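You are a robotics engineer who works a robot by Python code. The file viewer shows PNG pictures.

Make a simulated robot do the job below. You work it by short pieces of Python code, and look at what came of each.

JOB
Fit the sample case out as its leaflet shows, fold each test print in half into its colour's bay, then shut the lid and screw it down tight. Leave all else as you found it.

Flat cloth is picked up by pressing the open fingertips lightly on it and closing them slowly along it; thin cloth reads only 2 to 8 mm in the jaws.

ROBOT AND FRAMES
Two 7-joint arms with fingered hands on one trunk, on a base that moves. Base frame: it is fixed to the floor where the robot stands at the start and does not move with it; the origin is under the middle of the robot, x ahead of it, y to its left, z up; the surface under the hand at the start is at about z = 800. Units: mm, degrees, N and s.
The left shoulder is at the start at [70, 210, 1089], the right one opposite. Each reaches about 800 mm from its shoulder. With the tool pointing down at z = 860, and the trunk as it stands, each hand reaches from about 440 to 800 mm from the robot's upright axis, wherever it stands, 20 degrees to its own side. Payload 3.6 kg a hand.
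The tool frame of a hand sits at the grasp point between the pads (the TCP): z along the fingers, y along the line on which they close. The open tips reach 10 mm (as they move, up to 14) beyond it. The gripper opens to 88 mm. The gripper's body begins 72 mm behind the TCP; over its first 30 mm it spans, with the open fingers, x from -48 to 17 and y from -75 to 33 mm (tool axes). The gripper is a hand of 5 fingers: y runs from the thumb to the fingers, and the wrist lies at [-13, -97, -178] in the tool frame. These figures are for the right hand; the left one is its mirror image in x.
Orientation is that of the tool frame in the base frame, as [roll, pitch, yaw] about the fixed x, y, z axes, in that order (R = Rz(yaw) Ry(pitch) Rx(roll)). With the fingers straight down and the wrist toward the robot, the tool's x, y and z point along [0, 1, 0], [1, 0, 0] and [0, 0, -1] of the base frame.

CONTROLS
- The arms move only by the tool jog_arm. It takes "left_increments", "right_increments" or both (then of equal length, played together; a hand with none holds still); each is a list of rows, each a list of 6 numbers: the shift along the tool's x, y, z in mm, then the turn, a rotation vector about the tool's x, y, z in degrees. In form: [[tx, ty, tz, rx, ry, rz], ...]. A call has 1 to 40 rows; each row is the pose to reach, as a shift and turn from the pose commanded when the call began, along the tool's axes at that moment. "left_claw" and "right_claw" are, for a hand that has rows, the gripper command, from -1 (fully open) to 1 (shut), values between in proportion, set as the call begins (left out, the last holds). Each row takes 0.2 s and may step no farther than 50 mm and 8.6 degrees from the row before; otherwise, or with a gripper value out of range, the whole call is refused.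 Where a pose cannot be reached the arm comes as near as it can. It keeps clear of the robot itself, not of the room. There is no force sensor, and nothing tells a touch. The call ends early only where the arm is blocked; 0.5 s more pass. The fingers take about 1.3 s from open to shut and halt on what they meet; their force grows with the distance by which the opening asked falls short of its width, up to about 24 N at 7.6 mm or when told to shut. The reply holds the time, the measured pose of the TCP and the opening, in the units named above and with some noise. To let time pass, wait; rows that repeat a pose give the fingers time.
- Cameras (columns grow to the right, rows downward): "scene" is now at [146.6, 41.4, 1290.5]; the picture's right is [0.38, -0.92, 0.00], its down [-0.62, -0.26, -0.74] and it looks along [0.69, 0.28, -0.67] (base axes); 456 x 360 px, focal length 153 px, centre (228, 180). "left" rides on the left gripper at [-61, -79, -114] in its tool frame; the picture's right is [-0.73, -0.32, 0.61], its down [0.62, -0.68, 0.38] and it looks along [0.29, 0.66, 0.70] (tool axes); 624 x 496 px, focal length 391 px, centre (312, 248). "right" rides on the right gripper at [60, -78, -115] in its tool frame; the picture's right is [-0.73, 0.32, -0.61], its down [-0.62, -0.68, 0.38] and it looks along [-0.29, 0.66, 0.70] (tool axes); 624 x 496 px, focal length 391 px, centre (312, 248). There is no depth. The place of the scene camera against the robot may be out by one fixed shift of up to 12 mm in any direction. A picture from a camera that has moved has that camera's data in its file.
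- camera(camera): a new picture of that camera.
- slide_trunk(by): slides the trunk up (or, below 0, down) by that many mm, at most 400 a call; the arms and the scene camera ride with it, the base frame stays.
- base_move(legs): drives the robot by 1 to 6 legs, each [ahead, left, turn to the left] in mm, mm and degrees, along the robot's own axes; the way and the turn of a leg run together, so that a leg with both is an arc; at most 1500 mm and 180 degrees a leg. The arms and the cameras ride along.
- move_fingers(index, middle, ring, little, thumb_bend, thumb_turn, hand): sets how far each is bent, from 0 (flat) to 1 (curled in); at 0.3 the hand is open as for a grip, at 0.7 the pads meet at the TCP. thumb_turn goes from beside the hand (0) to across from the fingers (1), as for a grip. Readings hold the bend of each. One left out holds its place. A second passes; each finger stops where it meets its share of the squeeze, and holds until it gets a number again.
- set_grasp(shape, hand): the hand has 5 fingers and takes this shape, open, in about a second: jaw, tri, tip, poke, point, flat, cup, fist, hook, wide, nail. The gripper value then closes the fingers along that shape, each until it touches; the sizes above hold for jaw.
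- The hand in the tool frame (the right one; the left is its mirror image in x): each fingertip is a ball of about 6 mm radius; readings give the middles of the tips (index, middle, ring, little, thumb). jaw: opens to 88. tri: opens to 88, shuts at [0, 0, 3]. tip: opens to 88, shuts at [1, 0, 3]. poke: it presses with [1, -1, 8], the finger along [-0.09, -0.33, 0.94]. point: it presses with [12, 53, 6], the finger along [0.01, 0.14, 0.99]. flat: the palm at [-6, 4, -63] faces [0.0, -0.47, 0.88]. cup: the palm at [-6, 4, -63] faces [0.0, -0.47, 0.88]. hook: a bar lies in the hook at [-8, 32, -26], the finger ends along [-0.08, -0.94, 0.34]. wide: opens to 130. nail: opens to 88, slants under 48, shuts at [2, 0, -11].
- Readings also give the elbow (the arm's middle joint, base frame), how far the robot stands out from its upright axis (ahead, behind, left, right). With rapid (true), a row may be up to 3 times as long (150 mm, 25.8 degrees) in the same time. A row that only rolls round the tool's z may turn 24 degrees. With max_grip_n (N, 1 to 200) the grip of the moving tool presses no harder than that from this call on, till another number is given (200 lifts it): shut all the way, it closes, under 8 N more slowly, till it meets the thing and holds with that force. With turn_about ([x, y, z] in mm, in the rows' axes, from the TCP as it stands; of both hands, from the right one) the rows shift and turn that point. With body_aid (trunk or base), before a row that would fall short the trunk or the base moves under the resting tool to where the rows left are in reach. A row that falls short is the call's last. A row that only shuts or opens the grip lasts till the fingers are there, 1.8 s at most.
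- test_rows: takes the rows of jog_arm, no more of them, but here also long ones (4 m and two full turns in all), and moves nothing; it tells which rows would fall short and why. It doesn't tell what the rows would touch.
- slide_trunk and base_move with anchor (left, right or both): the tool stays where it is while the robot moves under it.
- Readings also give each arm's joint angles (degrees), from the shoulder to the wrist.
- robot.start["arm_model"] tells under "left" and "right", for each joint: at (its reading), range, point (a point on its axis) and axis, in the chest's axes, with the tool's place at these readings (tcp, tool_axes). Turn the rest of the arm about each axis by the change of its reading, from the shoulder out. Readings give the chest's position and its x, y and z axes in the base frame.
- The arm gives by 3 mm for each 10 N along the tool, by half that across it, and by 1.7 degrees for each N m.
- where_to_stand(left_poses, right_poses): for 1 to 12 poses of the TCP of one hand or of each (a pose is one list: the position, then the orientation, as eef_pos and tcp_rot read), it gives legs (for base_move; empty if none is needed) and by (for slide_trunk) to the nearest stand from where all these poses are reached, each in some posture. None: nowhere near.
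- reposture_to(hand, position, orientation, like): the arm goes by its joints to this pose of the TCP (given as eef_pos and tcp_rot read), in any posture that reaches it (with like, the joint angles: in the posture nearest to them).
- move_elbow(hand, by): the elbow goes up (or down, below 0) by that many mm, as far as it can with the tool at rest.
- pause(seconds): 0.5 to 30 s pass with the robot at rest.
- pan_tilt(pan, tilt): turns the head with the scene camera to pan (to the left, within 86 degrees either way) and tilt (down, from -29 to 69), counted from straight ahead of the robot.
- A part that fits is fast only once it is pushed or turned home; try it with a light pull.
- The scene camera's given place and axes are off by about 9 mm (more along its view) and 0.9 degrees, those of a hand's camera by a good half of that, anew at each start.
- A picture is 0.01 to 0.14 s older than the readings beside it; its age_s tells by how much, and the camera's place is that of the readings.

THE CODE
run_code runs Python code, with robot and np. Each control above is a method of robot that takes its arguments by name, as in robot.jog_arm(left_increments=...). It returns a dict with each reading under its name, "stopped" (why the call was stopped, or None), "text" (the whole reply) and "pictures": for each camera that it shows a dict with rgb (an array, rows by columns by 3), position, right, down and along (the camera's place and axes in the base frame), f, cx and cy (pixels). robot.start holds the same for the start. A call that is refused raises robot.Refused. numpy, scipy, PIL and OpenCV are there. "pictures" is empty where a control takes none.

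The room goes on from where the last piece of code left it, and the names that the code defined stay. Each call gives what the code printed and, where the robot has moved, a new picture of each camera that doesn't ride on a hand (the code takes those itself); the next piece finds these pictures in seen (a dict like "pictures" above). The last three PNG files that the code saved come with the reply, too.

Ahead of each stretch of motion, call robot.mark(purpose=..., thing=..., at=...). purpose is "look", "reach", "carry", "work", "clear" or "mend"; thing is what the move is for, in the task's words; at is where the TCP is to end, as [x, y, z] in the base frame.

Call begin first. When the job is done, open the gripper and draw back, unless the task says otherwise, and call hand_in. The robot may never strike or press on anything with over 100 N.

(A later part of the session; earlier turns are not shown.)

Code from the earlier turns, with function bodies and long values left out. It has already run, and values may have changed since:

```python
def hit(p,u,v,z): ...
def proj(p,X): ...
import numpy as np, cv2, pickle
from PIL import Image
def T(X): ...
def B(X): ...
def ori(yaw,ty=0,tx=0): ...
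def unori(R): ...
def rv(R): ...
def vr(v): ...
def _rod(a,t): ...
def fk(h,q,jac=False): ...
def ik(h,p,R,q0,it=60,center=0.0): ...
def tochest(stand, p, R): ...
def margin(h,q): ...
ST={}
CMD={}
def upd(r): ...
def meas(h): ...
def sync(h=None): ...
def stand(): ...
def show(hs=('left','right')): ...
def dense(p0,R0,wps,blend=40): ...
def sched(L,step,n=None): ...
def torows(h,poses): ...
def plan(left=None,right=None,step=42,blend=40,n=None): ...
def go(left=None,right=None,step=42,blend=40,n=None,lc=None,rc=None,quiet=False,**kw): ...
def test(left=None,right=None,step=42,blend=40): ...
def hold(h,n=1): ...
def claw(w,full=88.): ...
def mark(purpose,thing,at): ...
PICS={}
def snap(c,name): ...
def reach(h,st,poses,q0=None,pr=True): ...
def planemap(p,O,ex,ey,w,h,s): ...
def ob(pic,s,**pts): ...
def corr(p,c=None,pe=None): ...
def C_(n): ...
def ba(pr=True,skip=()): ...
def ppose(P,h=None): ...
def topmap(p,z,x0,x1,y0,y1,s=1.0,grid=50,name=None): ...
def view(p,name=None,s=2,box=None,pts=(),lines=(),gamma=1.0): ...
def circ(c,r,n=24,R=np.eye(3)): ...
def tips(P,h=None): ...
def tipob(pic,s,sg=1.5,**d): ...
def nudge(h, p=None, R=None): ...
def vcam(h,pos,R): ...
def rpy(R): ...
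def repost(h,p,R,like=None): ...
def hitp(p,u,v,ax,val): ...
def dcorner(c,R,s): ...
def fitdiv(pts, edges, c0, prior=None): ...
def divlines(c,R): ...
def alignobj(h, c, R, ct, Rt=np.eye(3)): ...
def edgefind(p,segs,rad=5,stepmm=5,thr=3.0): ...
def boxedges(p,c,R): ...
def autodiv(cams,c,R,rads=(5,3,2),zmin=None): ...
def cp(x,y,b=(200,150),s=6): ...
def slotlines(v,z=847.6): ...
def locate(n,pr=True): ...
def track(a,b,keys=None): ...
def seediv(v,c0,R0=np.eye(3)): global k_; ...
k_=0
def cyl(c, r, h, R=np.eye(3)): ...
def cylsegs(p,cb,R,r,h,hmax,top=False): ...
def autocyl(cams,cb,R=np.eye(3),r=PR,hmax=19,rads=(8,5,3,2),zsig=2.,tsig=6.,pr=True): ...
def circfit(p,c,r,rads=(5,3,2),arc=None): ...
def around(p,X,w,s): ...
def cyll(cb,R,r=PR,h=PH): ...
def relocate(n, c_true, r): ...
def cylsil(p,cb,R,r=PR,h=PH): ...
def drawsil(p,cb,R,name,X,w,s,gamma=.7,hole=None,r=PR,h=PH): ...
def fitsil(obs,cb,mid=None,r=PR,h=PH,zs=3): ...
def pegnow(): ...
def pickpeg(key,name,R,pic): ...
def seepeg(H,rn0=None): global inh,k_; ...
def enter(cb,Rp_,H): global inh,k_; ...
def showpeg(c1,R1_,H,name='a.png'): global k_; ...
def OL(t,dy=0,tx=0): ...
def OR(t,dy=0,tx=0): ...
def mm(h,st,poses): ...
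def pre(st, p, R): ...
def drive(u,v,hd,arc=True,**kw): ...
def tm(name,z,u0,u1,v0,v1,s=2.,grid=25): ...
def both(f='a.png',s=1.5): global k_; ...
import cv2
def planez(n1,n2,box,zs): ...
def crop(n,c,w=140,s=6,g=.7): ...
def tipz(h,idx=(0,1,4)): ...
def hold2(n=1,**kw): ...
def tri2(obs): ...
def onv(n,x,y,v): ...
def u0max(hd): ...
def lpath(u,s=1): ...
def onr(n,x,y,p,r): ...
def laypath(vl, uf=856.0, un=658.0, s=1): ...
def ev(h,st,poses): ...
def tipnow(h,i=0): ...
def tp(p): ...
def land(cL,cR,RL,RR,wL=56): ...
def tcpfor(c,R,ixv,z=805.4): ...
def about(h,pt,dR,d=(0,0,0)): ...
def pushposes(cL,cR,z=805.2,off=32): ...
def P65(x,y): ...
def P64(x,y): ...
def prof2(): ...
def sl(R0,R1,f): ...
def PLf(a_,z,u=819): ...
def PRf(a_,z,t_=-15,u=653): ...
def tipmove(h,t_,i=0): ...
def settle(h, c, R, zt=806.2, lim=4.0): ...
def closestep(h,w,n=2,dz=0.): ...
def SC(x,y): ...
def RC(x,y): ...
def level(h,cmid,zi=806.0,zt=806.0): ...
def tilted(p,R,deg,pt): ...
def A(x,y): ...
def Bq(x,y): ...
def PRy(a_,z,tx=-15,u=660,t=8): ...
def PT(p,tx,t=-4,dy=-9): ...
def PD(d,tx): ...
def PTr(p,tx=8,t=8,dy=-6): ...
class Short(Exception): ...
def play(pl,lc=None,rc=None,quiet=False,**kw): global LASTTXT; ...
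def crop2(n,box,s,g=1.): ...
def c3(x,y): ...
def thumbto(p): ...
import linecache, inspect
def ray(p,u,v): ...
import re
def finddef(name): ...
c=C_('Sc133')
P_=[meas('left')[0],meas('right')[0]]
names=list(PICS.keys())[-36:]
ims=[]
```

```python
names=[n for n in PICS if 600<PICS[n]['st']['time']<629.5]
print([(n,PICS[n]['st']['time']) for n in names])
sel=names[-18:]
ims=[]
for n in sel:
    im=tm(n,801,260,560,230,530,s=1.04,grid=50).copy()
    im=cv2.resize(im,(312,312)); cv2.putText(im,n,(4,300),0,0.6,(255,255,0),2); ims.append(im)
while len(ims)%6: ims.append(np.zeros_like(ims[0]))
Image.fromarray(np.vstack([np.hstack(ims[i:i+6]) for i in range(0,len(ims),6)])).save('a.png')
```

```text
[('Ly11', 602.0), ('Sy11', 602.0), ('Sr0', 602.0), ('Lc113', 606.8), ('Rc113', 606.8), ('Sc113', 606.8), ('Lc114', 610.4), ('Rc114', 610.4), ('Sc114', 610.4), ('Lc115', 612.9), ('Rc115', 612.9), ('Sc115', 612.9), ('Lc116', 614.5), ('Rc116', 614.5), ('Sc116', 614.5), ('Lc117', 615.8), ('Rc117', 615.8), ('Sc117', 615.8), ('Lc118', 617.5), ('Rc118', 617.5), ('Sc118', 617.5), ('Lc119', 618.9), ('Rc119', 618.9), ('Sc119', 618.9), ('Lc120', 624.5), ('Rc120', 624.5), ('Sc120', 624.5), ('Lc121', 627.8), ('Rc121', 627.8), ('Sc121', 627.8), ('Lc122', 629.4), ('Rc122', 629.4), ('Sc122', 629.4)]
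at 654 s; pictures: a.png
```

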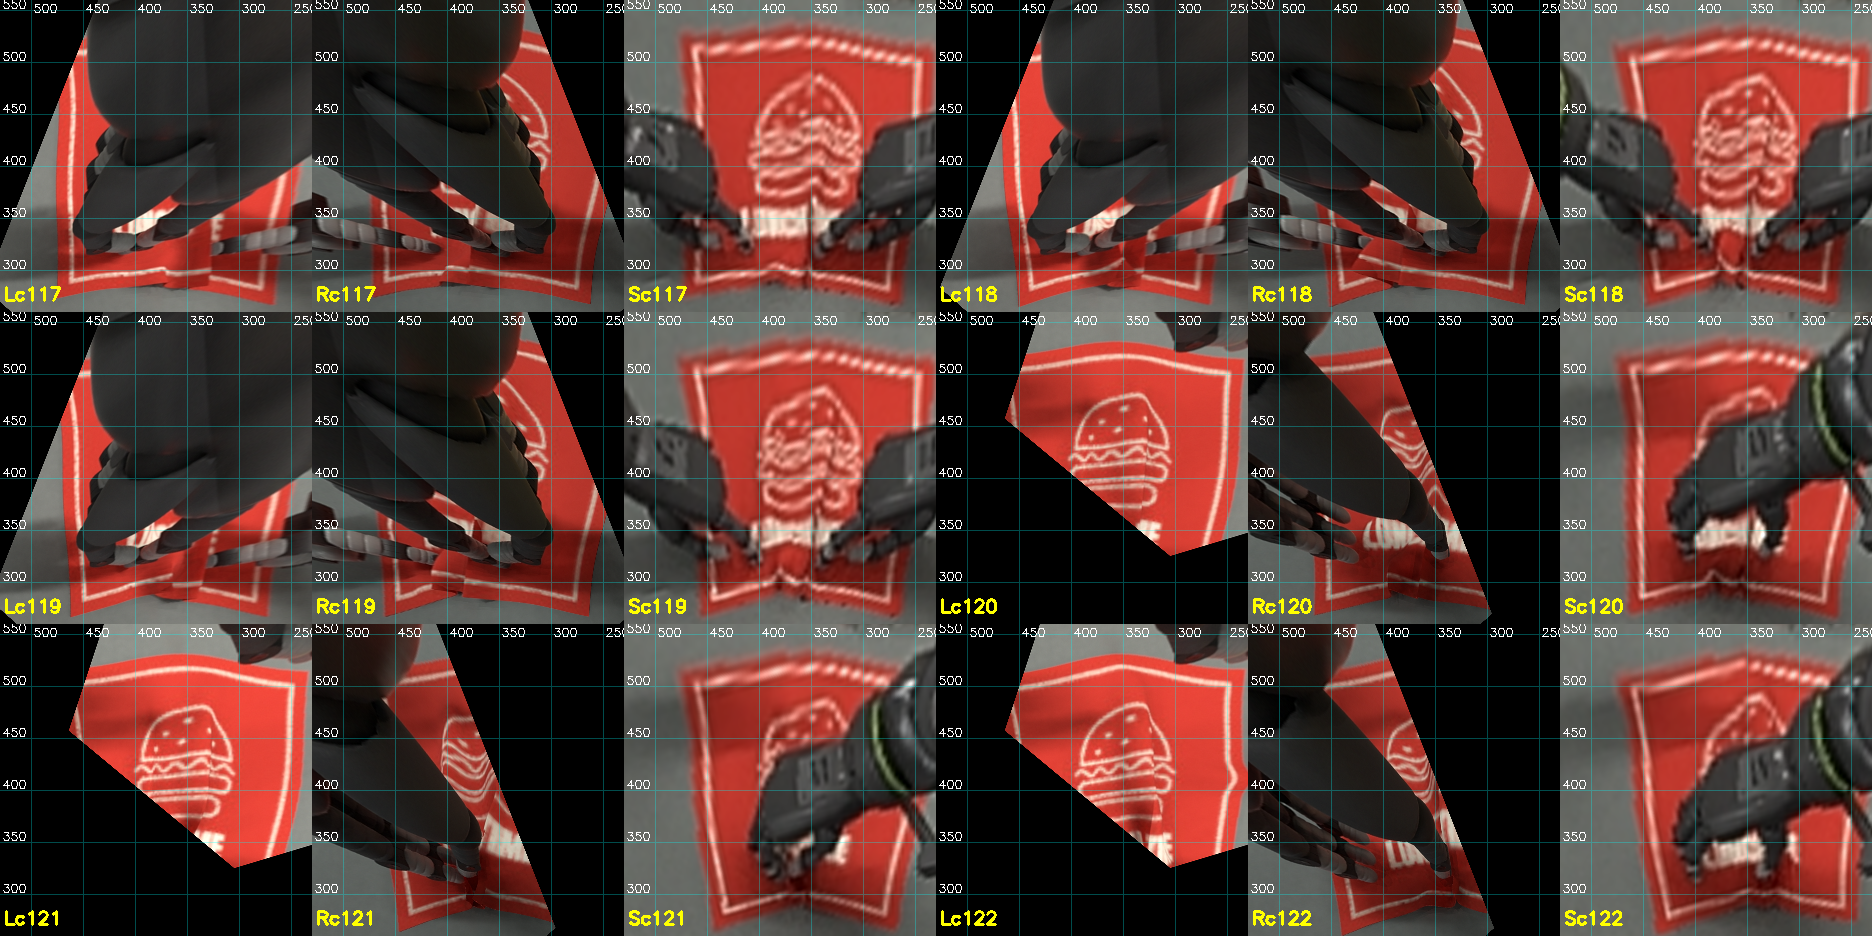

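```python
vl=293; oL=np.zeros(3); oR=np.zeros(3); RLp=OL(27,7)
stR_=(58,228,-16,1091)
print('L'); 
farP=[(48,985),(48,940),(45,916),(54,900),(68,884),(84,868),(99,853),(112,841),(122,831)]
nearP=[(8,1000),(6,955),(3,930),(14,913),(32,895),(54,876),(77,858),(100,843),(120,831)]
reach('left',stR_,[PLf(a,z,839) for a,z in farP],None)
print('R')
reach('right',stR_,[PRy(a,z,-8,666,10) for a,z in nearP],None)
p,R=PLf(122,831,839)
print(np.round([p+R@np.array(f) for f in ST['left_fingertips']],1))
box=np.array([[x,y,z] for x in (-20,48) for y in (-57,62) for z in (-109,-30)])
print(np.round(box@R.T+p))
p,R=PRy(120,831,-8,666,10)
print(np.round([p+R@np.array(f) for f in ST['right_fingertips']],1))
for nm,(p,R) in dict(L=PLf(48,985,839),R=PRy(8,1000,-8,666,10)).items():
    q,Rq=pre(stR_,p,R); print(nm,np.round(q),unori(Rq), np.round(q+Rq@np.array([13 if nm=='L' else -13,-97,-178])))
```

```text
L
   [839. 245. 985.] [-83.  27.   0.] q [91, 26, -77, 37, 100, -59, -70] e 0.0 0.0 m 22 elb [ 488.  435. 1106.]
   [839. 245. 940.] [-83.  27.   0.] q [85, 27, -70, 39, 94, -57, -70] e 0.0 0.0 m 24 elb [ 487.  439. 1076.]
   [839. 248. 916.] [-83.  27.   0.] q [81, 27, -67, 40, 92, -56, -71] e 0.0 0.0 m 25 elb [ 486.  441. 1060.]
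   [839. 239. 900.] [-83.  27.   0.] q [79, 25, -65, 38, 90, -55, -72] e 0.0 0.0 m 26 elb [ 485.  432. 1051.]
   [839. 225. 884.] [-83.  27.   0.] q [78, 22, -63, 36, 87, -54, -73] e 0.0 0.0 m 27 elb [ 485.  418. 1043.]
   [839. 209. 868.] [-83.  27.   0.] q [77, 18, -61, 32, 86, -53, -74] e 0.0 0.0 m 28 elb [ 484.  399. 1037.]
   [839. 194. 853.] [-83.  27.   0.] q [76, 14, -58, 26, 84, -51, -77] e 0.0 0.0 m 24 elb [ 482.  376. 1034.]
   [839. 181. 841.] [-83.  27.   0.] q [77, 8, -53, 15, 83, -50, -84] e 0.0 0.0 m 13 elb [ 478.  345. 1042.]
   [839. 171. 831.] [-83.  27.   0.] q [76, 7, -53, 15, 82, -49, -83] e 5.6 0.3 m 13 elb [ 476.  339. 1036.]
R
   [ 666.  285. 1000.] [ 84. -10.  -8.] q [95, -22, -78, 20, 117, -68, -67] e 0.1 0.0 m 1 elb [ 365.   66. 1124.]
   [666. 287. 955.] [ 84. -10.  -8.] q [88, -20, -72, 25, 107, -65, -66] e 0.0 0.0 m 3 elb [ 369.   55. 1093.]
   [666. 290. 930.] [ 84. -10.  -8.] q [85, -21, -71, 25, 105, -64, -67] e 0.0 0.0 m 2 elb [ 368.   58. 1079.]
   [666. 279. 913.] [ 84. -10.  -8.] q [83, -18, -72, 29, 104, -63, -67] e 0.0 0.0 m 5 elb [ 370.   43. 1066.]
   [666. 261. 895.] [ 84. -10.  -8.] q [81, -14, -72, 33, 103, -62, -67] e 0.0 0.0 m 9 elb [ 370.   24. 1053.]
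   [666. 239. 876.] [ 84. -10.  -8.] q [78, -11, -72, 36, 103, -61, -68] e 0.0 0.0 m 12 elb [ 369.    5. 1039.]
   [666. 216. 858.] [ 84. -10.  -8.] q [76, -7, -72, 38, 103, -61, -70] e 0.0 0.0 m 16 elb [ 366.  -11. 1028.]
   [666. 193. 843.] [ 84. -10.  -8.] q [74, -5, -72, 39, 103, -62, -73] e 0.0 0.0 m 18 elb [ 363.  -25. 1018.]
   [666. 173. 831.] [ 84. -10.  -8.] q [73, -3, -71, 39, 103, -62, -75] e 0.0 0.0 m 19 elb [ 360.  -36. 1011.]
[[835.8 167.1 824.3]
 [846.3 167.5 829.4]
 [859.  174.5 840.8]
 [865.9 173.5 858. ]
 [840.1 178.2 827.6]]
[[765. 219. 919.]
 [801. 224. 849.]
 [780. 101. 919.]
 [815. 106. 849.]
 [825. 227. 950.]
 [861. 231. 880.]
 [840. 109. 950.]
 [875. 113. 880.]]
[[661.6 178.2 826.4]
 [675.5 175.8 827.5]
 [688.8 169.3 835.4]
 [699.2 168.6 846.8]
 [668.4 169.9 827.7]]
L [649. 438. 985.] [-80.7  27.    0. ] [ 565.  522. 1150.]
R [ 475.  471. 1000.] [ 86.3 -10.   -8. ] [ 451.  351. 1163.]
at 654 s; pictures: none, as the robot has not moved
```

```python
res=[]
for v0 in (205,215,228):
  for hd in (-16,-13,-10,-19):
    for cz in (1091,1060):
      st=(62,v0,hd,cz)
      best=[]
      for t,dy in ((27,7),(32,7),(32,14)):
        RLp=OL(t,dy)
        o=reach('left',st,[PLf(a,z,837) for a,z in (farP[0],farP[4],farP[-2],farP[-1])],None,pr=False)
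        best.append((round(max(x[0] for x in o),1),round(min(x[2] for x in o))))
      bR=[]
      for t in (10,4):
        o=reach('right',st,[PRy(a,z,-8,664,t) for a,z in (nearP[0],nearP[2],nearP[-1])],None,pr=False)
        bR.append((round(max(x[0] for x in o),1),round(min(x[2] for x in o))))
      print(st,best,bR)
RLp=OL(27,7)
```

```text
(62, 205, -16, 1091) [(np.float64(0.0), 22), (np.float64(0.0), 27), (np.float64(0.0), 30)] [(np.float64(1.7), 1), (np.float64(9.0), 1)]
(62, 205, -16, 1060) [(np.float64(0.0), 19), (np.float64(0.0), 24), (np.float64(0.0), 27)] [(np.float64(3.7), 1), (np.float64(10.6), 1)]
(62, 205, -13, 1091) [(np.float64(4.8), 13), (np.float64(0.0), 26), (np.float64(0.0), 30)] [(np.float64(0.0), 8), (np.float64(2.3), 1)]
(62, 205, -13, 1060) [(np.float64(0.0), 16), (np.float64(0.0), 24), (np.float64(0.0), 27)] [(np.float64(0.0), 6), (np.float64(4.5), 1)]
(62, 205, -10, 1091) [(np.float64(23.1), 19), (np.float64(3.3), 14), (np.float64(0.0), 23)] [(np.float64(0.0), 15), (np.float64(0.0), 9)]
(62, 205, -10, 1060) [(np.float64(14.1), 6), (np.float64(0.0), 19), (np.float64(0.0), 26)] [(np.float64(0.0), 14), (np.float64(0.0), 6)]
(62, 205, -19, 1091) [(np.float64(0.0), 23), (np.float64(0.0), 28), (np.float64(0.0), 30)] [(np.float64(11.6), 1), (np.float64(17.6), 1)]
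(62, 205, -19, 1060) [(np.float64(0.0), 20), (np.float64(0.0), 25), (np.float64(0.0), 27)] [(np.float64(12.6), 1), (np.float64(18.7), 1)]
(62, 215, -16, 1091) [(np.float64(0.0), 22), (np.float64(0.0), 28), (np.float64(0.0), 30)] [(np.float64(0.0), 1), (np.float64(7.2), 1)]
(62, 215, -16, 1060) [(np.float64(0.0), 19), (np.float64(0.0), 25), (np.float64(0.0), 27)] [(np.float64(1.7), 1), (np.float64(9.2), 1)]
(62, 215, -13, 1091) [(np.float64(9.6), 12), (np.float64(0.0), 26), (np.float64(0.0), 30)] [(np.float64(0.0), 10), (np.float64(0.6), 1)]
(62, 215, -13, 1060) [(np.float64(1.3), 7), (np.float64(0.0), 24), (np.float64(0.0), 27)] [(np.float64(0.0), 8), (np.float64(2.8), 1)]
(62, 215, -10, 1091) [(np.float64(25.5), 14), (np.float64(11.8), 1), (np.float64(0.0), 17)] [(np.float64(0.0), 17), (np.float64(0.0), 11)]
(62, 215, -10, 1060) [(np.float64(19.9), 12), (np.float64(0.1), 9), (np.float64(0.0), 25)] [(np.float64(0.0), 15), (np.float64(0.0), 8)]
(62, 215, -19, 1091) [(np.float64(0.0), 23), (np.float64(0.0), 28), (np.float64(0.0), 31)] [(np.float64(8.3), 1), (np.float64(14.5), 1)]
(62, 215, -19, 1060) [(np.float64(0.0), 20), (np.float64(0.0), 25), (np.float64(0.0), 28)] [(np.float64(9.5), 1), (np.float64(15.9), 1)]
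(62, 228, -16, 1091) [(np.float64(0.0), 19), (np.float64(0.0), 28), (np.float64(0.0), 31)] [(np.float64(0.0), 5), (np.float64(4.9), 1)]
(62, 228, -16, 1060) [(np.float64(0.0), 19), (np.float64(0.0), 25), (np.float64(0.0), 28)] [(np.float64(0.0), 2), (np.float64(7.0), 1)]
(62, 228, -13, 1091) [(np.float64(13.4), 5), (np.float64(0.0), 21), (np.float64(0.0), 29)] [(np.float64(0.0), 13), (np.float64(0.0), 5)]
(62, 228, -13, 1060) [(np.float64(7.6), 10), (np.float64(0.0), 24), (np.float64(0.0), 27)] [(np.float64(0.0), 11), (np.float64(0.9), 1)]
(62, 228, -10, 1091) [(np.float64(28.8), 6), (np.float64(15.1), 1), (np.float64(3.4), 5)] [(np.float64(0.0), 18), (np.float64(0.0), 12)]
(62, 228, -10, 1060) [(np.float64(24.2), 1), (np.float64(6.5), 12), (np.float64(0.0), 19)] [(np.float64(0.0), 15), (np.float64(0.0), 9)]
(62, 228, -19, 1091) [(np.float64(0.0), 23), (np.float64(0.0), 28), (np.float64(0.0), 31)] [(np.float64(4.3), 1), (np.float64(11.6), 1)]
(62, 228, -19, 1060) [(np.float64(0.0), 20), (np.float64(0.0), 25), (np.float64(0.0), 28)] [(np.float64(6.3), 1), (np.float64(12.9), 1)]
at 654 s; pictures: none, as the robot has not moved
```

```python
stR_=(58,224,-14.5); RLp=OL(31,7)
sync()
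tl=PLf(48,982,837); tr=PRy(10,997,-8,665,11)
mark('carry','red test print',tl[0])
pL,RL=pre(stR_,*tl); pR,RR=pre(stR_,*tr)
cl,cr=CMD['left'],CMD['right']
ml=(cl[0]+(pL-cl[0])*.3+[0,0,32],sl(cl[1],RL,.4)); mr=(cr[0]+(pR-cr[0])*.3+[0,0,36],sl(cr[1],RR,.4))
print(np.round(pL),np.round(pR),np.linalg.norm(pL-pR),np.linalg.norm(cl[0]-cr[0]))
go(left=[ml,(pL,RL)],right=[mr,(pR,RR)],step=30)
both('a.png')
```

```text
[648. 421. 982.] [475. 457. 997.] 176.78518037437422 170.22584997584826
left [650.8 420.9 981.8] [-82.3  30.8   0.1] w 0.0 dcmd [ 2.9 -0.5 -0.2] [ 0.1  0.2 -0. ] q [97, 28, -94, 43, 112, -50, -70] elb [ 289.  624. 1122.]
right [475.9 457.1 994.6] [ 84.8 -11.   -7.7] w 0.0 dcmd [ 0.5  0.1 -2.4] [-0.3  0.  -0.1] q [95, -14, -80, 34, 116, -63, -60] elb [ 189.  198. 1119.]
t 656.7 stand [-131.   388.8  -13.7 1091. ] stopped None
pics 134
at 657 s; pictures: scene, a.png
```

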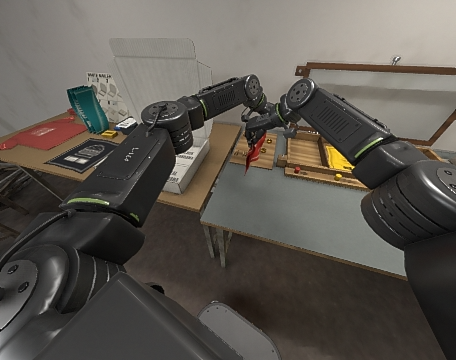

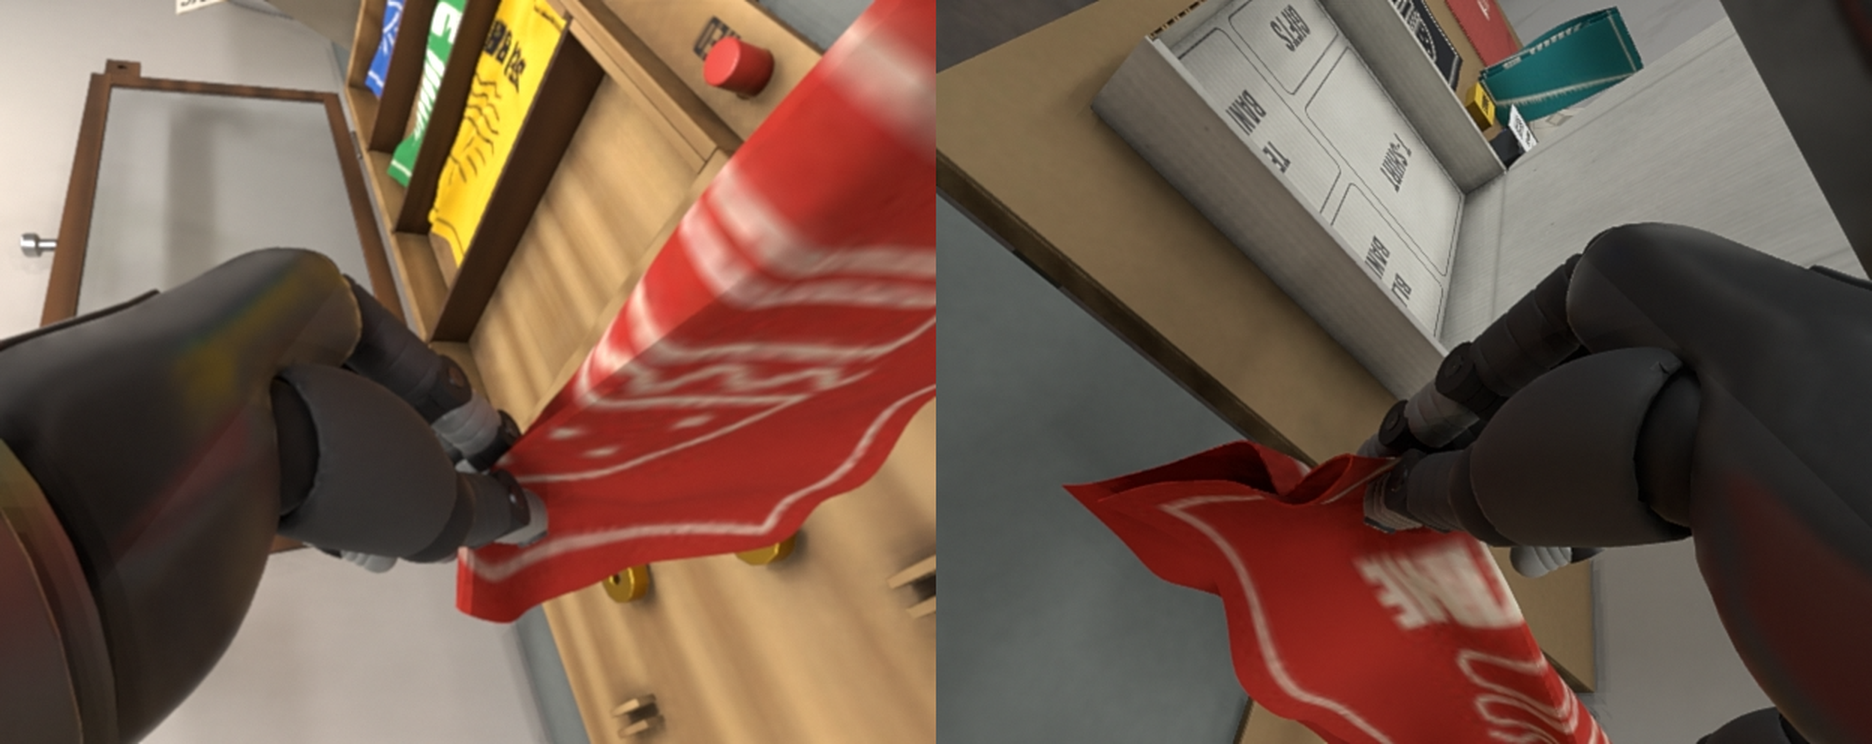

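```python
drive(*stR_)
show(); both('a.png')
view(C_('Sc%d'%k_),'b.png',s=8,box=(220,90,380,230),gamma=.8)
```

```text
stand [  68.37  221.18  -14.5  1089.8 ]
left [851.3 240.6 981. ] [-83.2  30.8   0.1] w 0.0 dcmd [ 2.9 -0.6 -0.2] [ 0.1  0.2 -0. ] q [97, 28, -94, 43, 112, -50, -70] elb [ 488.  448. 1125.]
right [676.9 277.3 994.4] [ 83.8 -11.1  -7.6] w 0.0 dcmd [ 0.5  0.1 -2.4] [-0.3  0.  -0.1] q [95, -14, -80, 34, 116, -63, -60] elb [ 385.   26. 1119.]
t 659.8 stand [  68.4  221.2  -14.5 1089.8] stopped None
pics 135
at 660 s; pictures: scene, a.png, b.png
```

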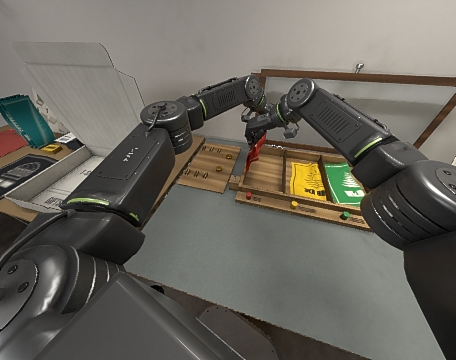

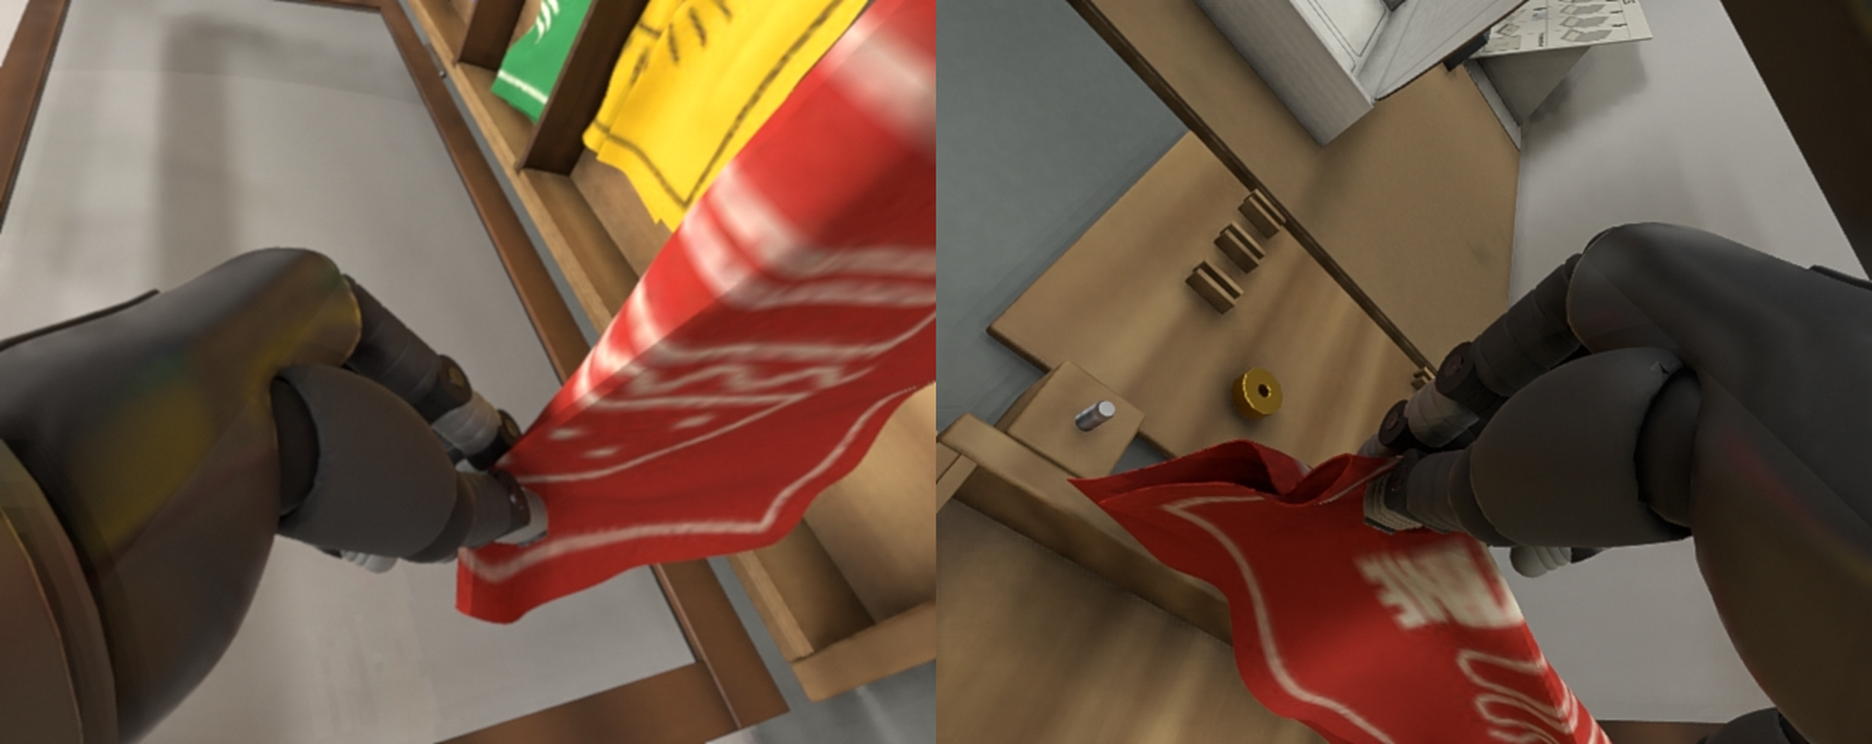

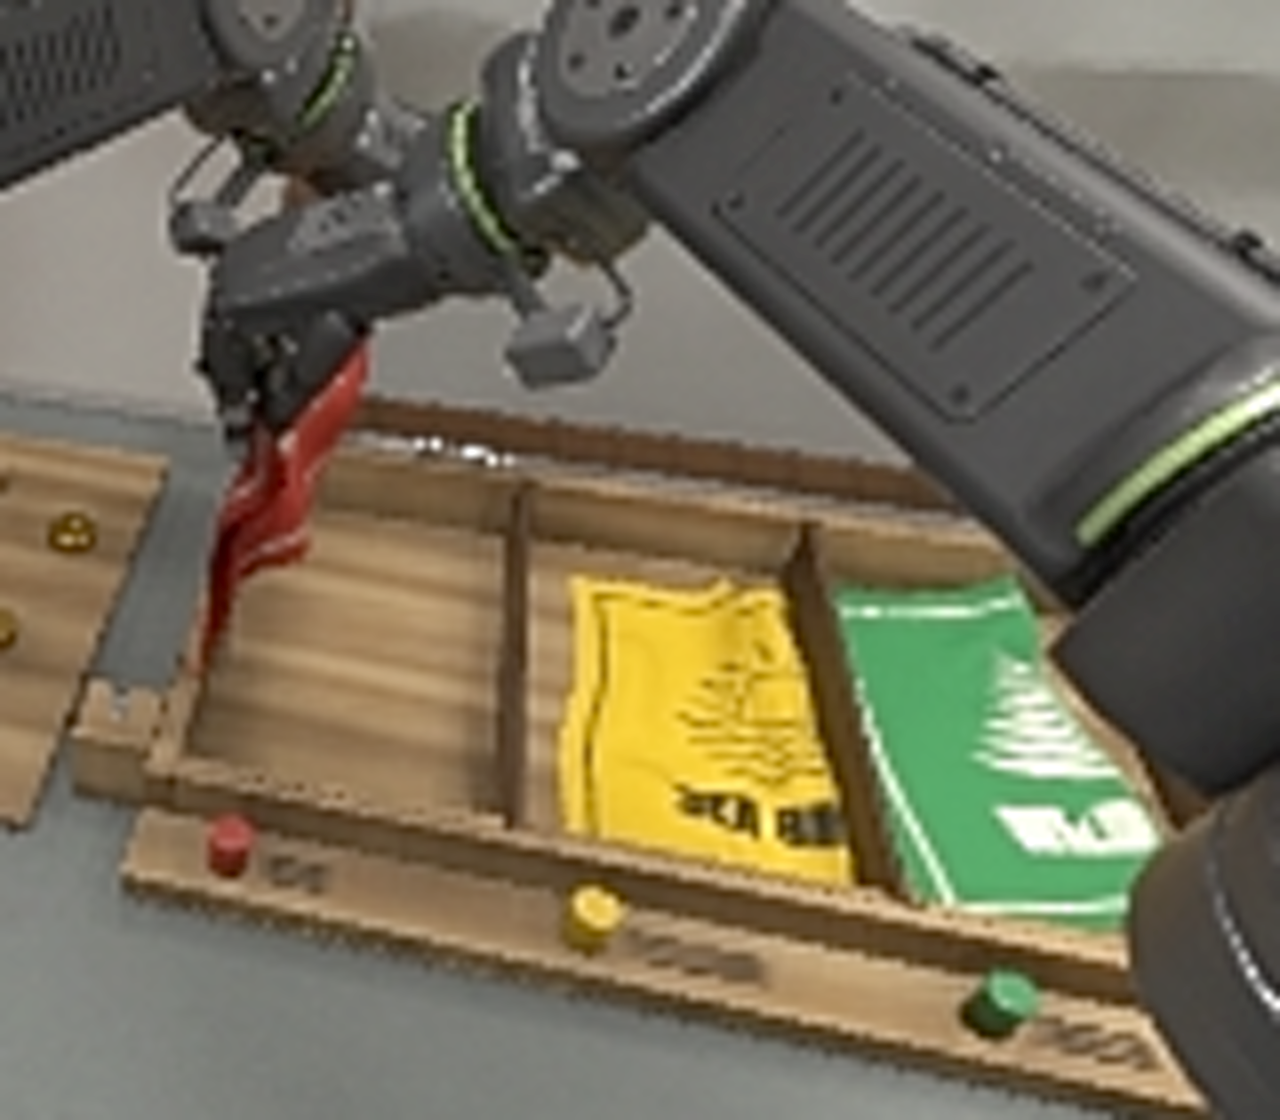

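```python
print(tri2([('Rc135',(88,319)),('Sc135',(244.4,175))]))
cL=C_('Lc135')
for z in (860,870,880): print(z,hit(cL,530,357,z), hit(C_('Sc135'),220+305/8,90+560/8,z))
rim=[[619,293,847.6],[897.5,293,847.6],[897.5,137,847.6],[619,137,847.6],[619,293,847.6]]
fl_=[[619,293,807],[897.5,293,807],[897.5,137,807],[619,137,807],[619,293,807]]
a=view(C_('Lc135'),None,s=1.5,lines=[rim,(fl_,(0,255,0))]); b=view(C_('Rc135'),None,s=1.5,lines=[rim,(fl_,(0,255,0))],pts=[[639.7,326.1,863.9],[717.3,421,822.7]])
Image.fromarray(np.hstack([a,b])).save('a.png')
```

```text
[639.21 289.63 880.88]
860 [870.72 259.72 860.  ] [772.73 252.3  860.  ]
870 [863.6  262.08 870.  ] [759.35 251.81 870.  ]
880 [856.48 264.44 880.  ] [745.96 251.31 880.  ]
at 660 s; pictures: a.png
```

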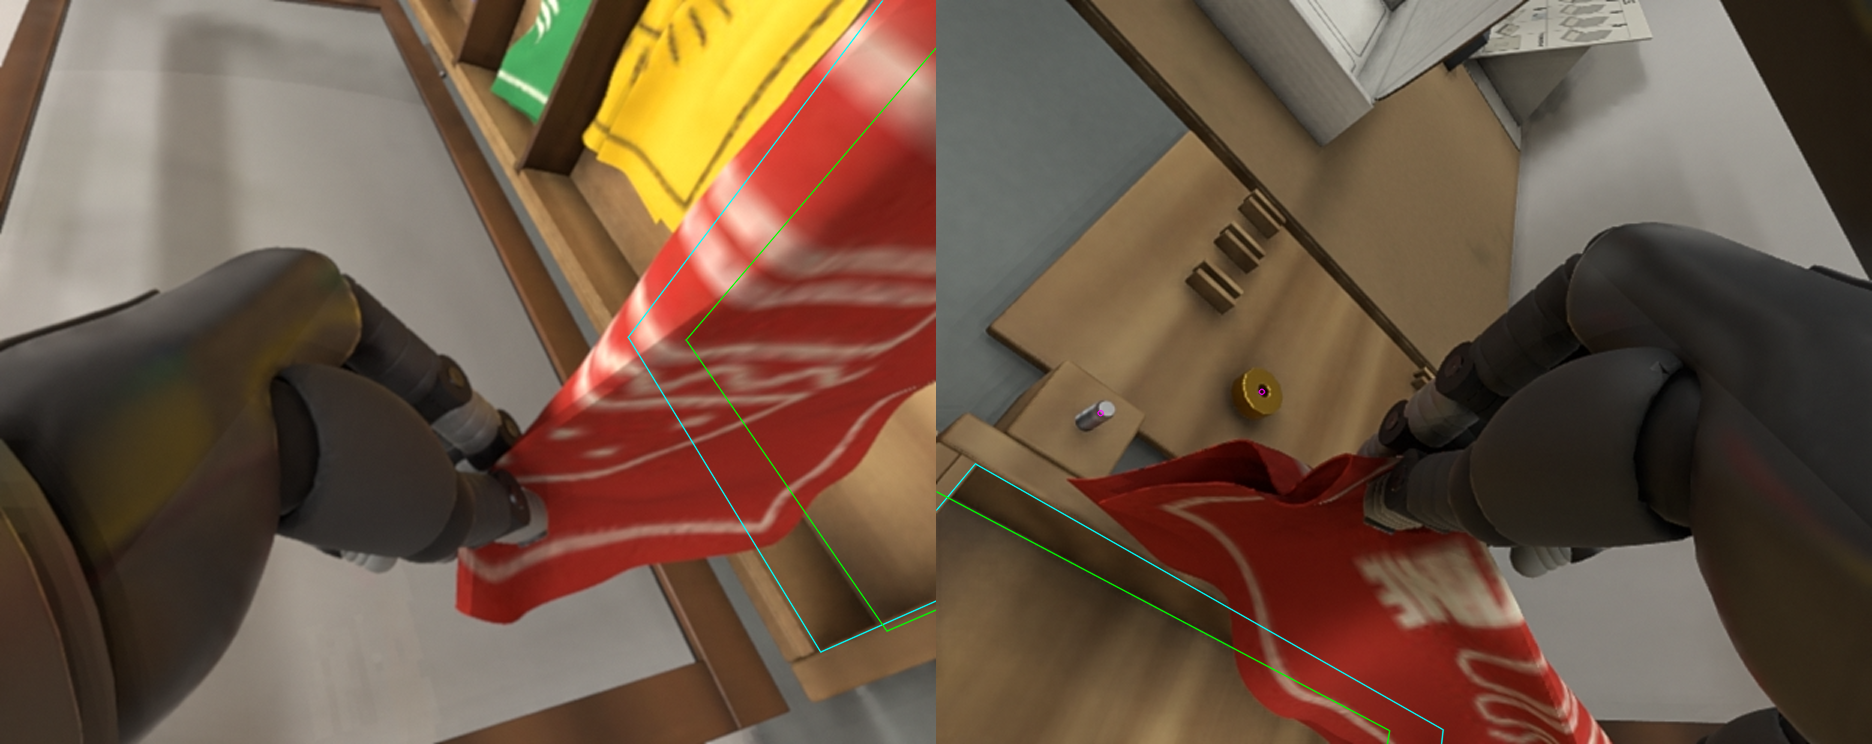

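```python
oL=CMD['left'][0]-meas('left')[0]; oR=CMD['right'][0]-meas('right')[0]; oL[2]=0; oR[2]=0
mark('work','red test print',PLf(123,831,841)[0])
go(left=[PLf(30,962,841),PLf(28,930,841),PLf(38,912,841),PLf(53,895,841)],right=[PRy(21,965,-8,668,11),PRy(20,930,-8,668,11),PRy(30,912,-8,668,11),PRy(46,895,-7,668,11)],step=13,blend=12)
both('a.png'); view(C_('Sc%d'%k_),'b.png',s=8,box=(220,110,380,230),gamma=.8)
```

```text
left [837.5 241.3 897.5] [-83.2  31.   -0.1] w 0.0 dcmd [-0.6  0.7  2.5] [-0.1 -0.  -0.3] q [88, 32, -93, 51, 108, -41, -68] elb [ 487.  466. 1079.]
right [666.2 246.8 891.1] [ 84.1 -10.9  -6.9] w 0.0 dcmd [-1.3 -0.1 -3.9] [-0.1  0.1  0.1] q [84, -5, -85, 47, 112, -55, -61] elb [ 384.  -24. 1064.]
t 662.9 stand [  66.7  221.1  -14.5 1089.7] stopped None
pics 136
at 663 s; pictures: scene, a.png, b.png
```

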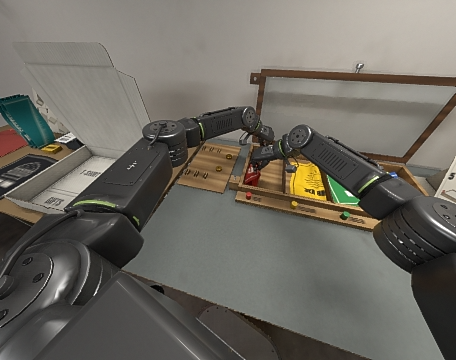

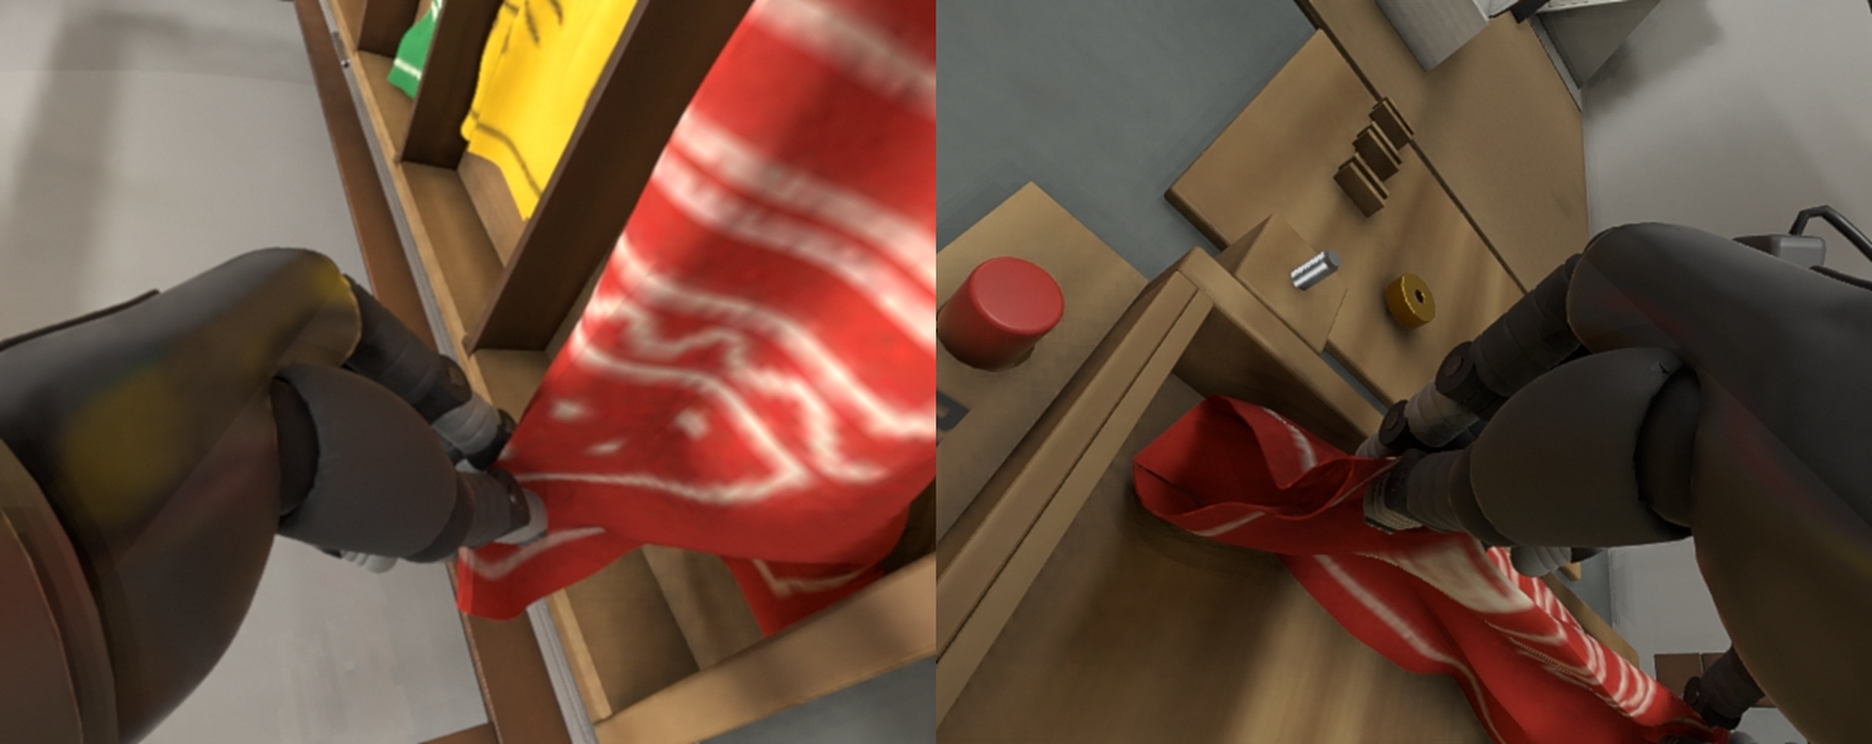

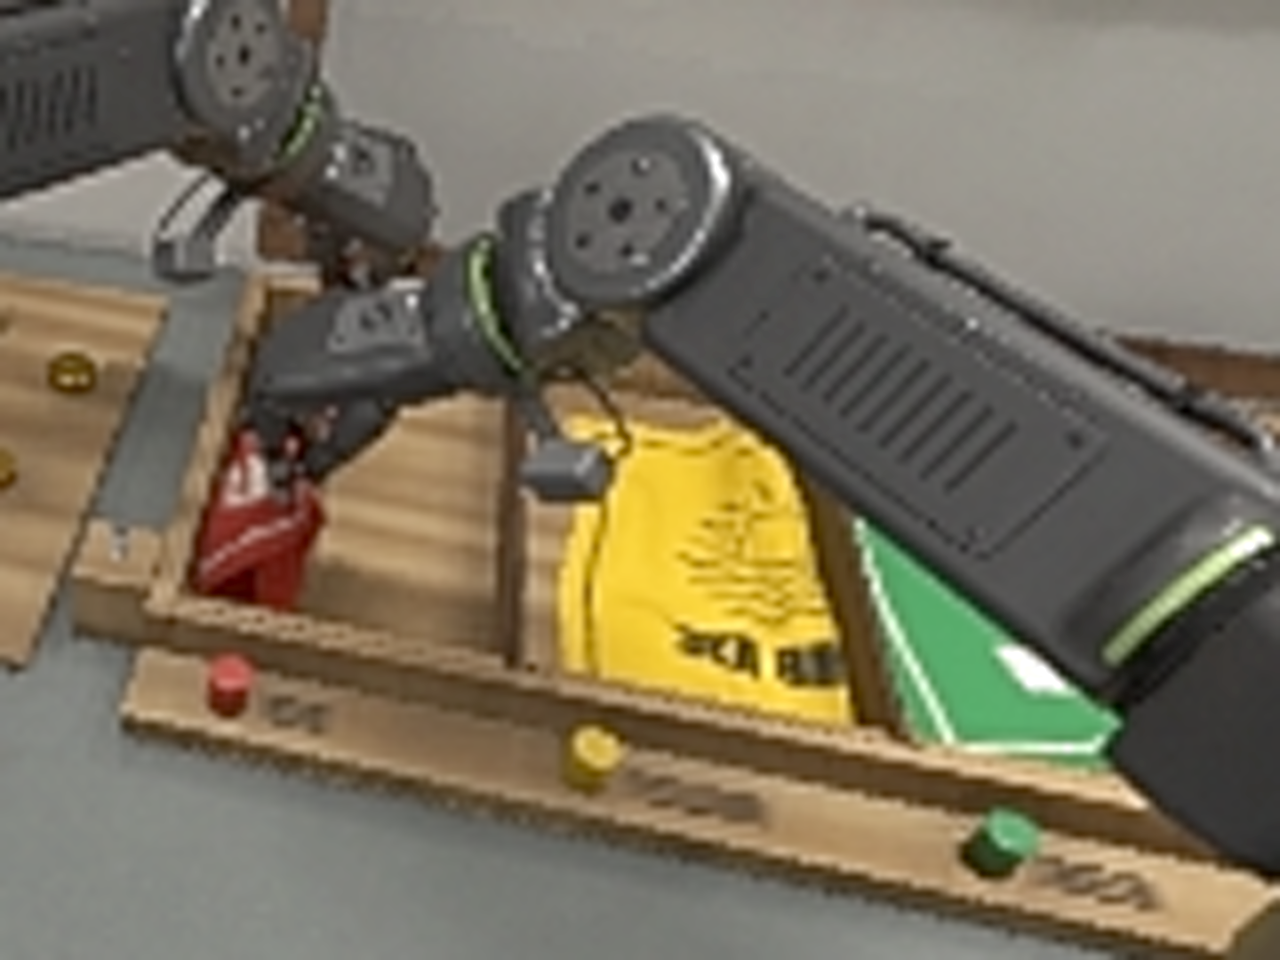

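```python
view(C_('Rc136'),'a.png',s=4,box=(100,230,500,496),gamma=.6)
c=C_('Rc136')
for nm,px in dict(corner=(133,308),bulge=(183,265),hem=(231,370),hem2=(340,447)).items(): print(nm,[np.round(hit(c,*px,z)) for z in (809,820,835)])
view(C_('Lc136'),'b.png',s=4,box=(290,230,624,460),gamma=.6)
```

```text
corner [array([636., 258., 809.]), array([633., 253., 820.]), array([628., 245., 835.])]
bulge [array([647., 294., 809.]), array([643., 286., 820.]), array([637., 275., 835.])]
hem [array([698., 259., 809.]), array([691., 254., 820.]), array([681., 246., 835.])]
hem2 [array([799., 257., 809.]), array([785., 251., 820.]), array([767., 243., 835.])]
at 663 s; pictures: a.png, b.png
```

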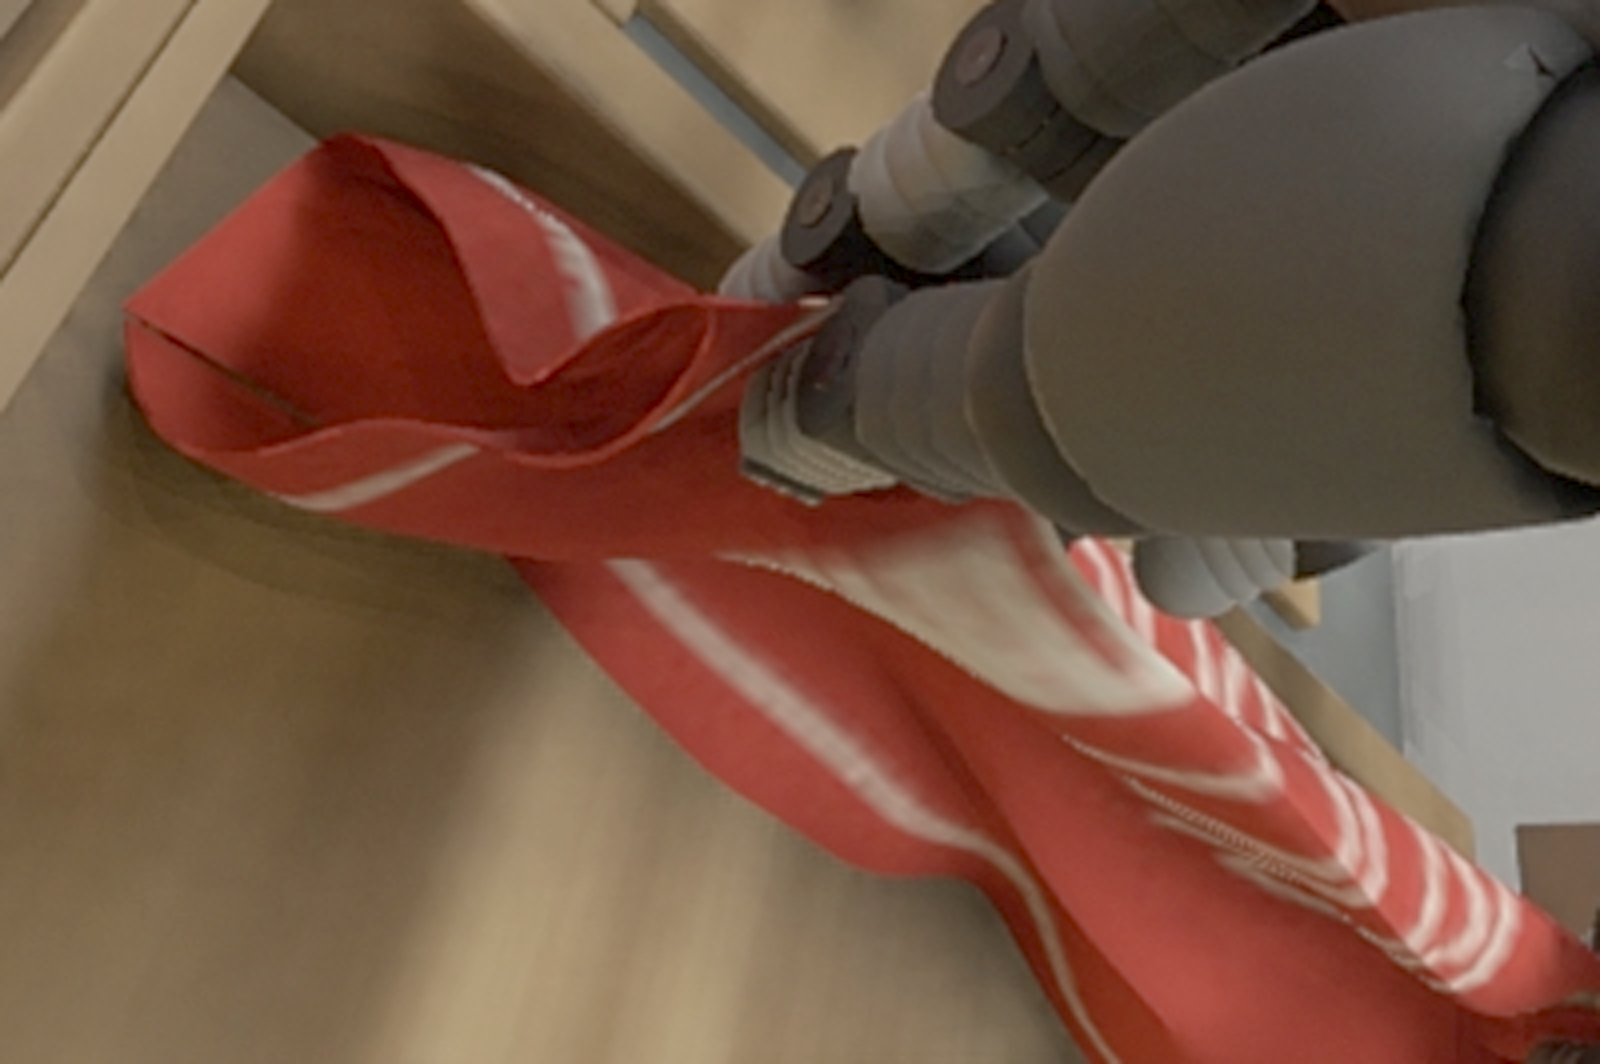

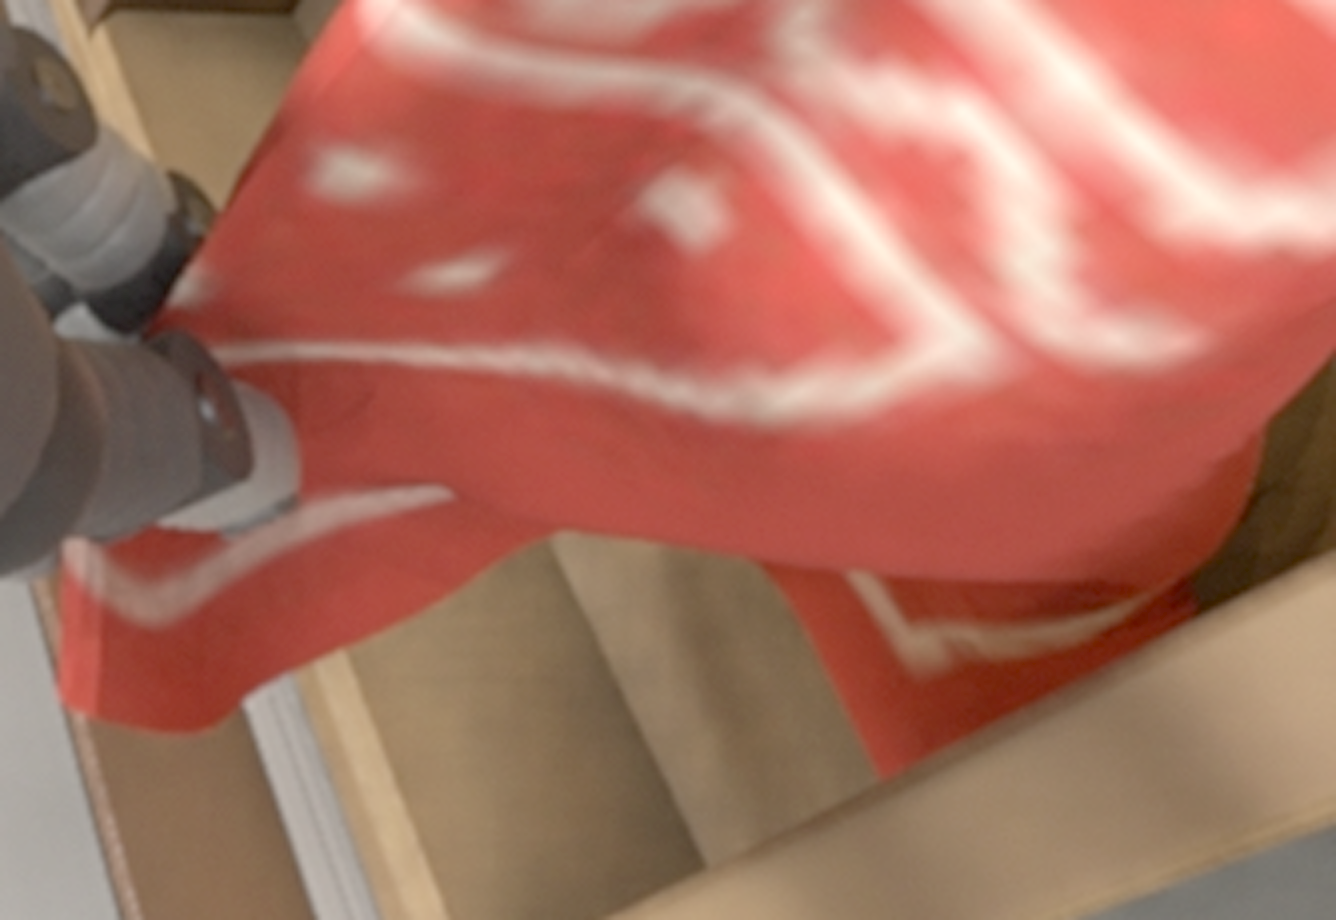

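```python
oL=CMD['left'][0]-meas('left')[0]; oR=CMD['right'][0]-meas('right')[0]
go(left=[PLf(72,881,840),PLf(92,864,840),PLf(110,849,840),PLf(122,837,840)],right=[PRy(68,884,-5,667,11),PRy(92,869,-2,666,11),PRy(112,853,2,665,11),PRy(125,839,4,665,11)],step=13,blend=12)
both('a.png'); view(C_('Sc%d'%k_),'b.png',s=8,box=(220,110,380,230),gamma=.8)
```

```text
left [841.3 166.9 833.6] [-83.4  30.8   0.2] w 0.0 dcmd [ 0.7 -3.4 -0.9] [ 0.1  0.2 -0.3] q [82, 16, -93, 33, 111, -36, -73] elb [ 489.  382. 1047.]
right [665.4 167.7 842.3] [ 84.  -11.2   3.9] w 0.0 dcmd [-0.9 -0.4 -0.6] [ 0.1 -0.2  0. ] q [83, 2, -90, 52, 106, -56, -59] elb [ 378.  -59. 1055.]
t 665.3 stand [  67.9  220.5  -14.5 1089.7] stopped None
pics 137
at 665 s; pictures: scene, a.png, b.png
```

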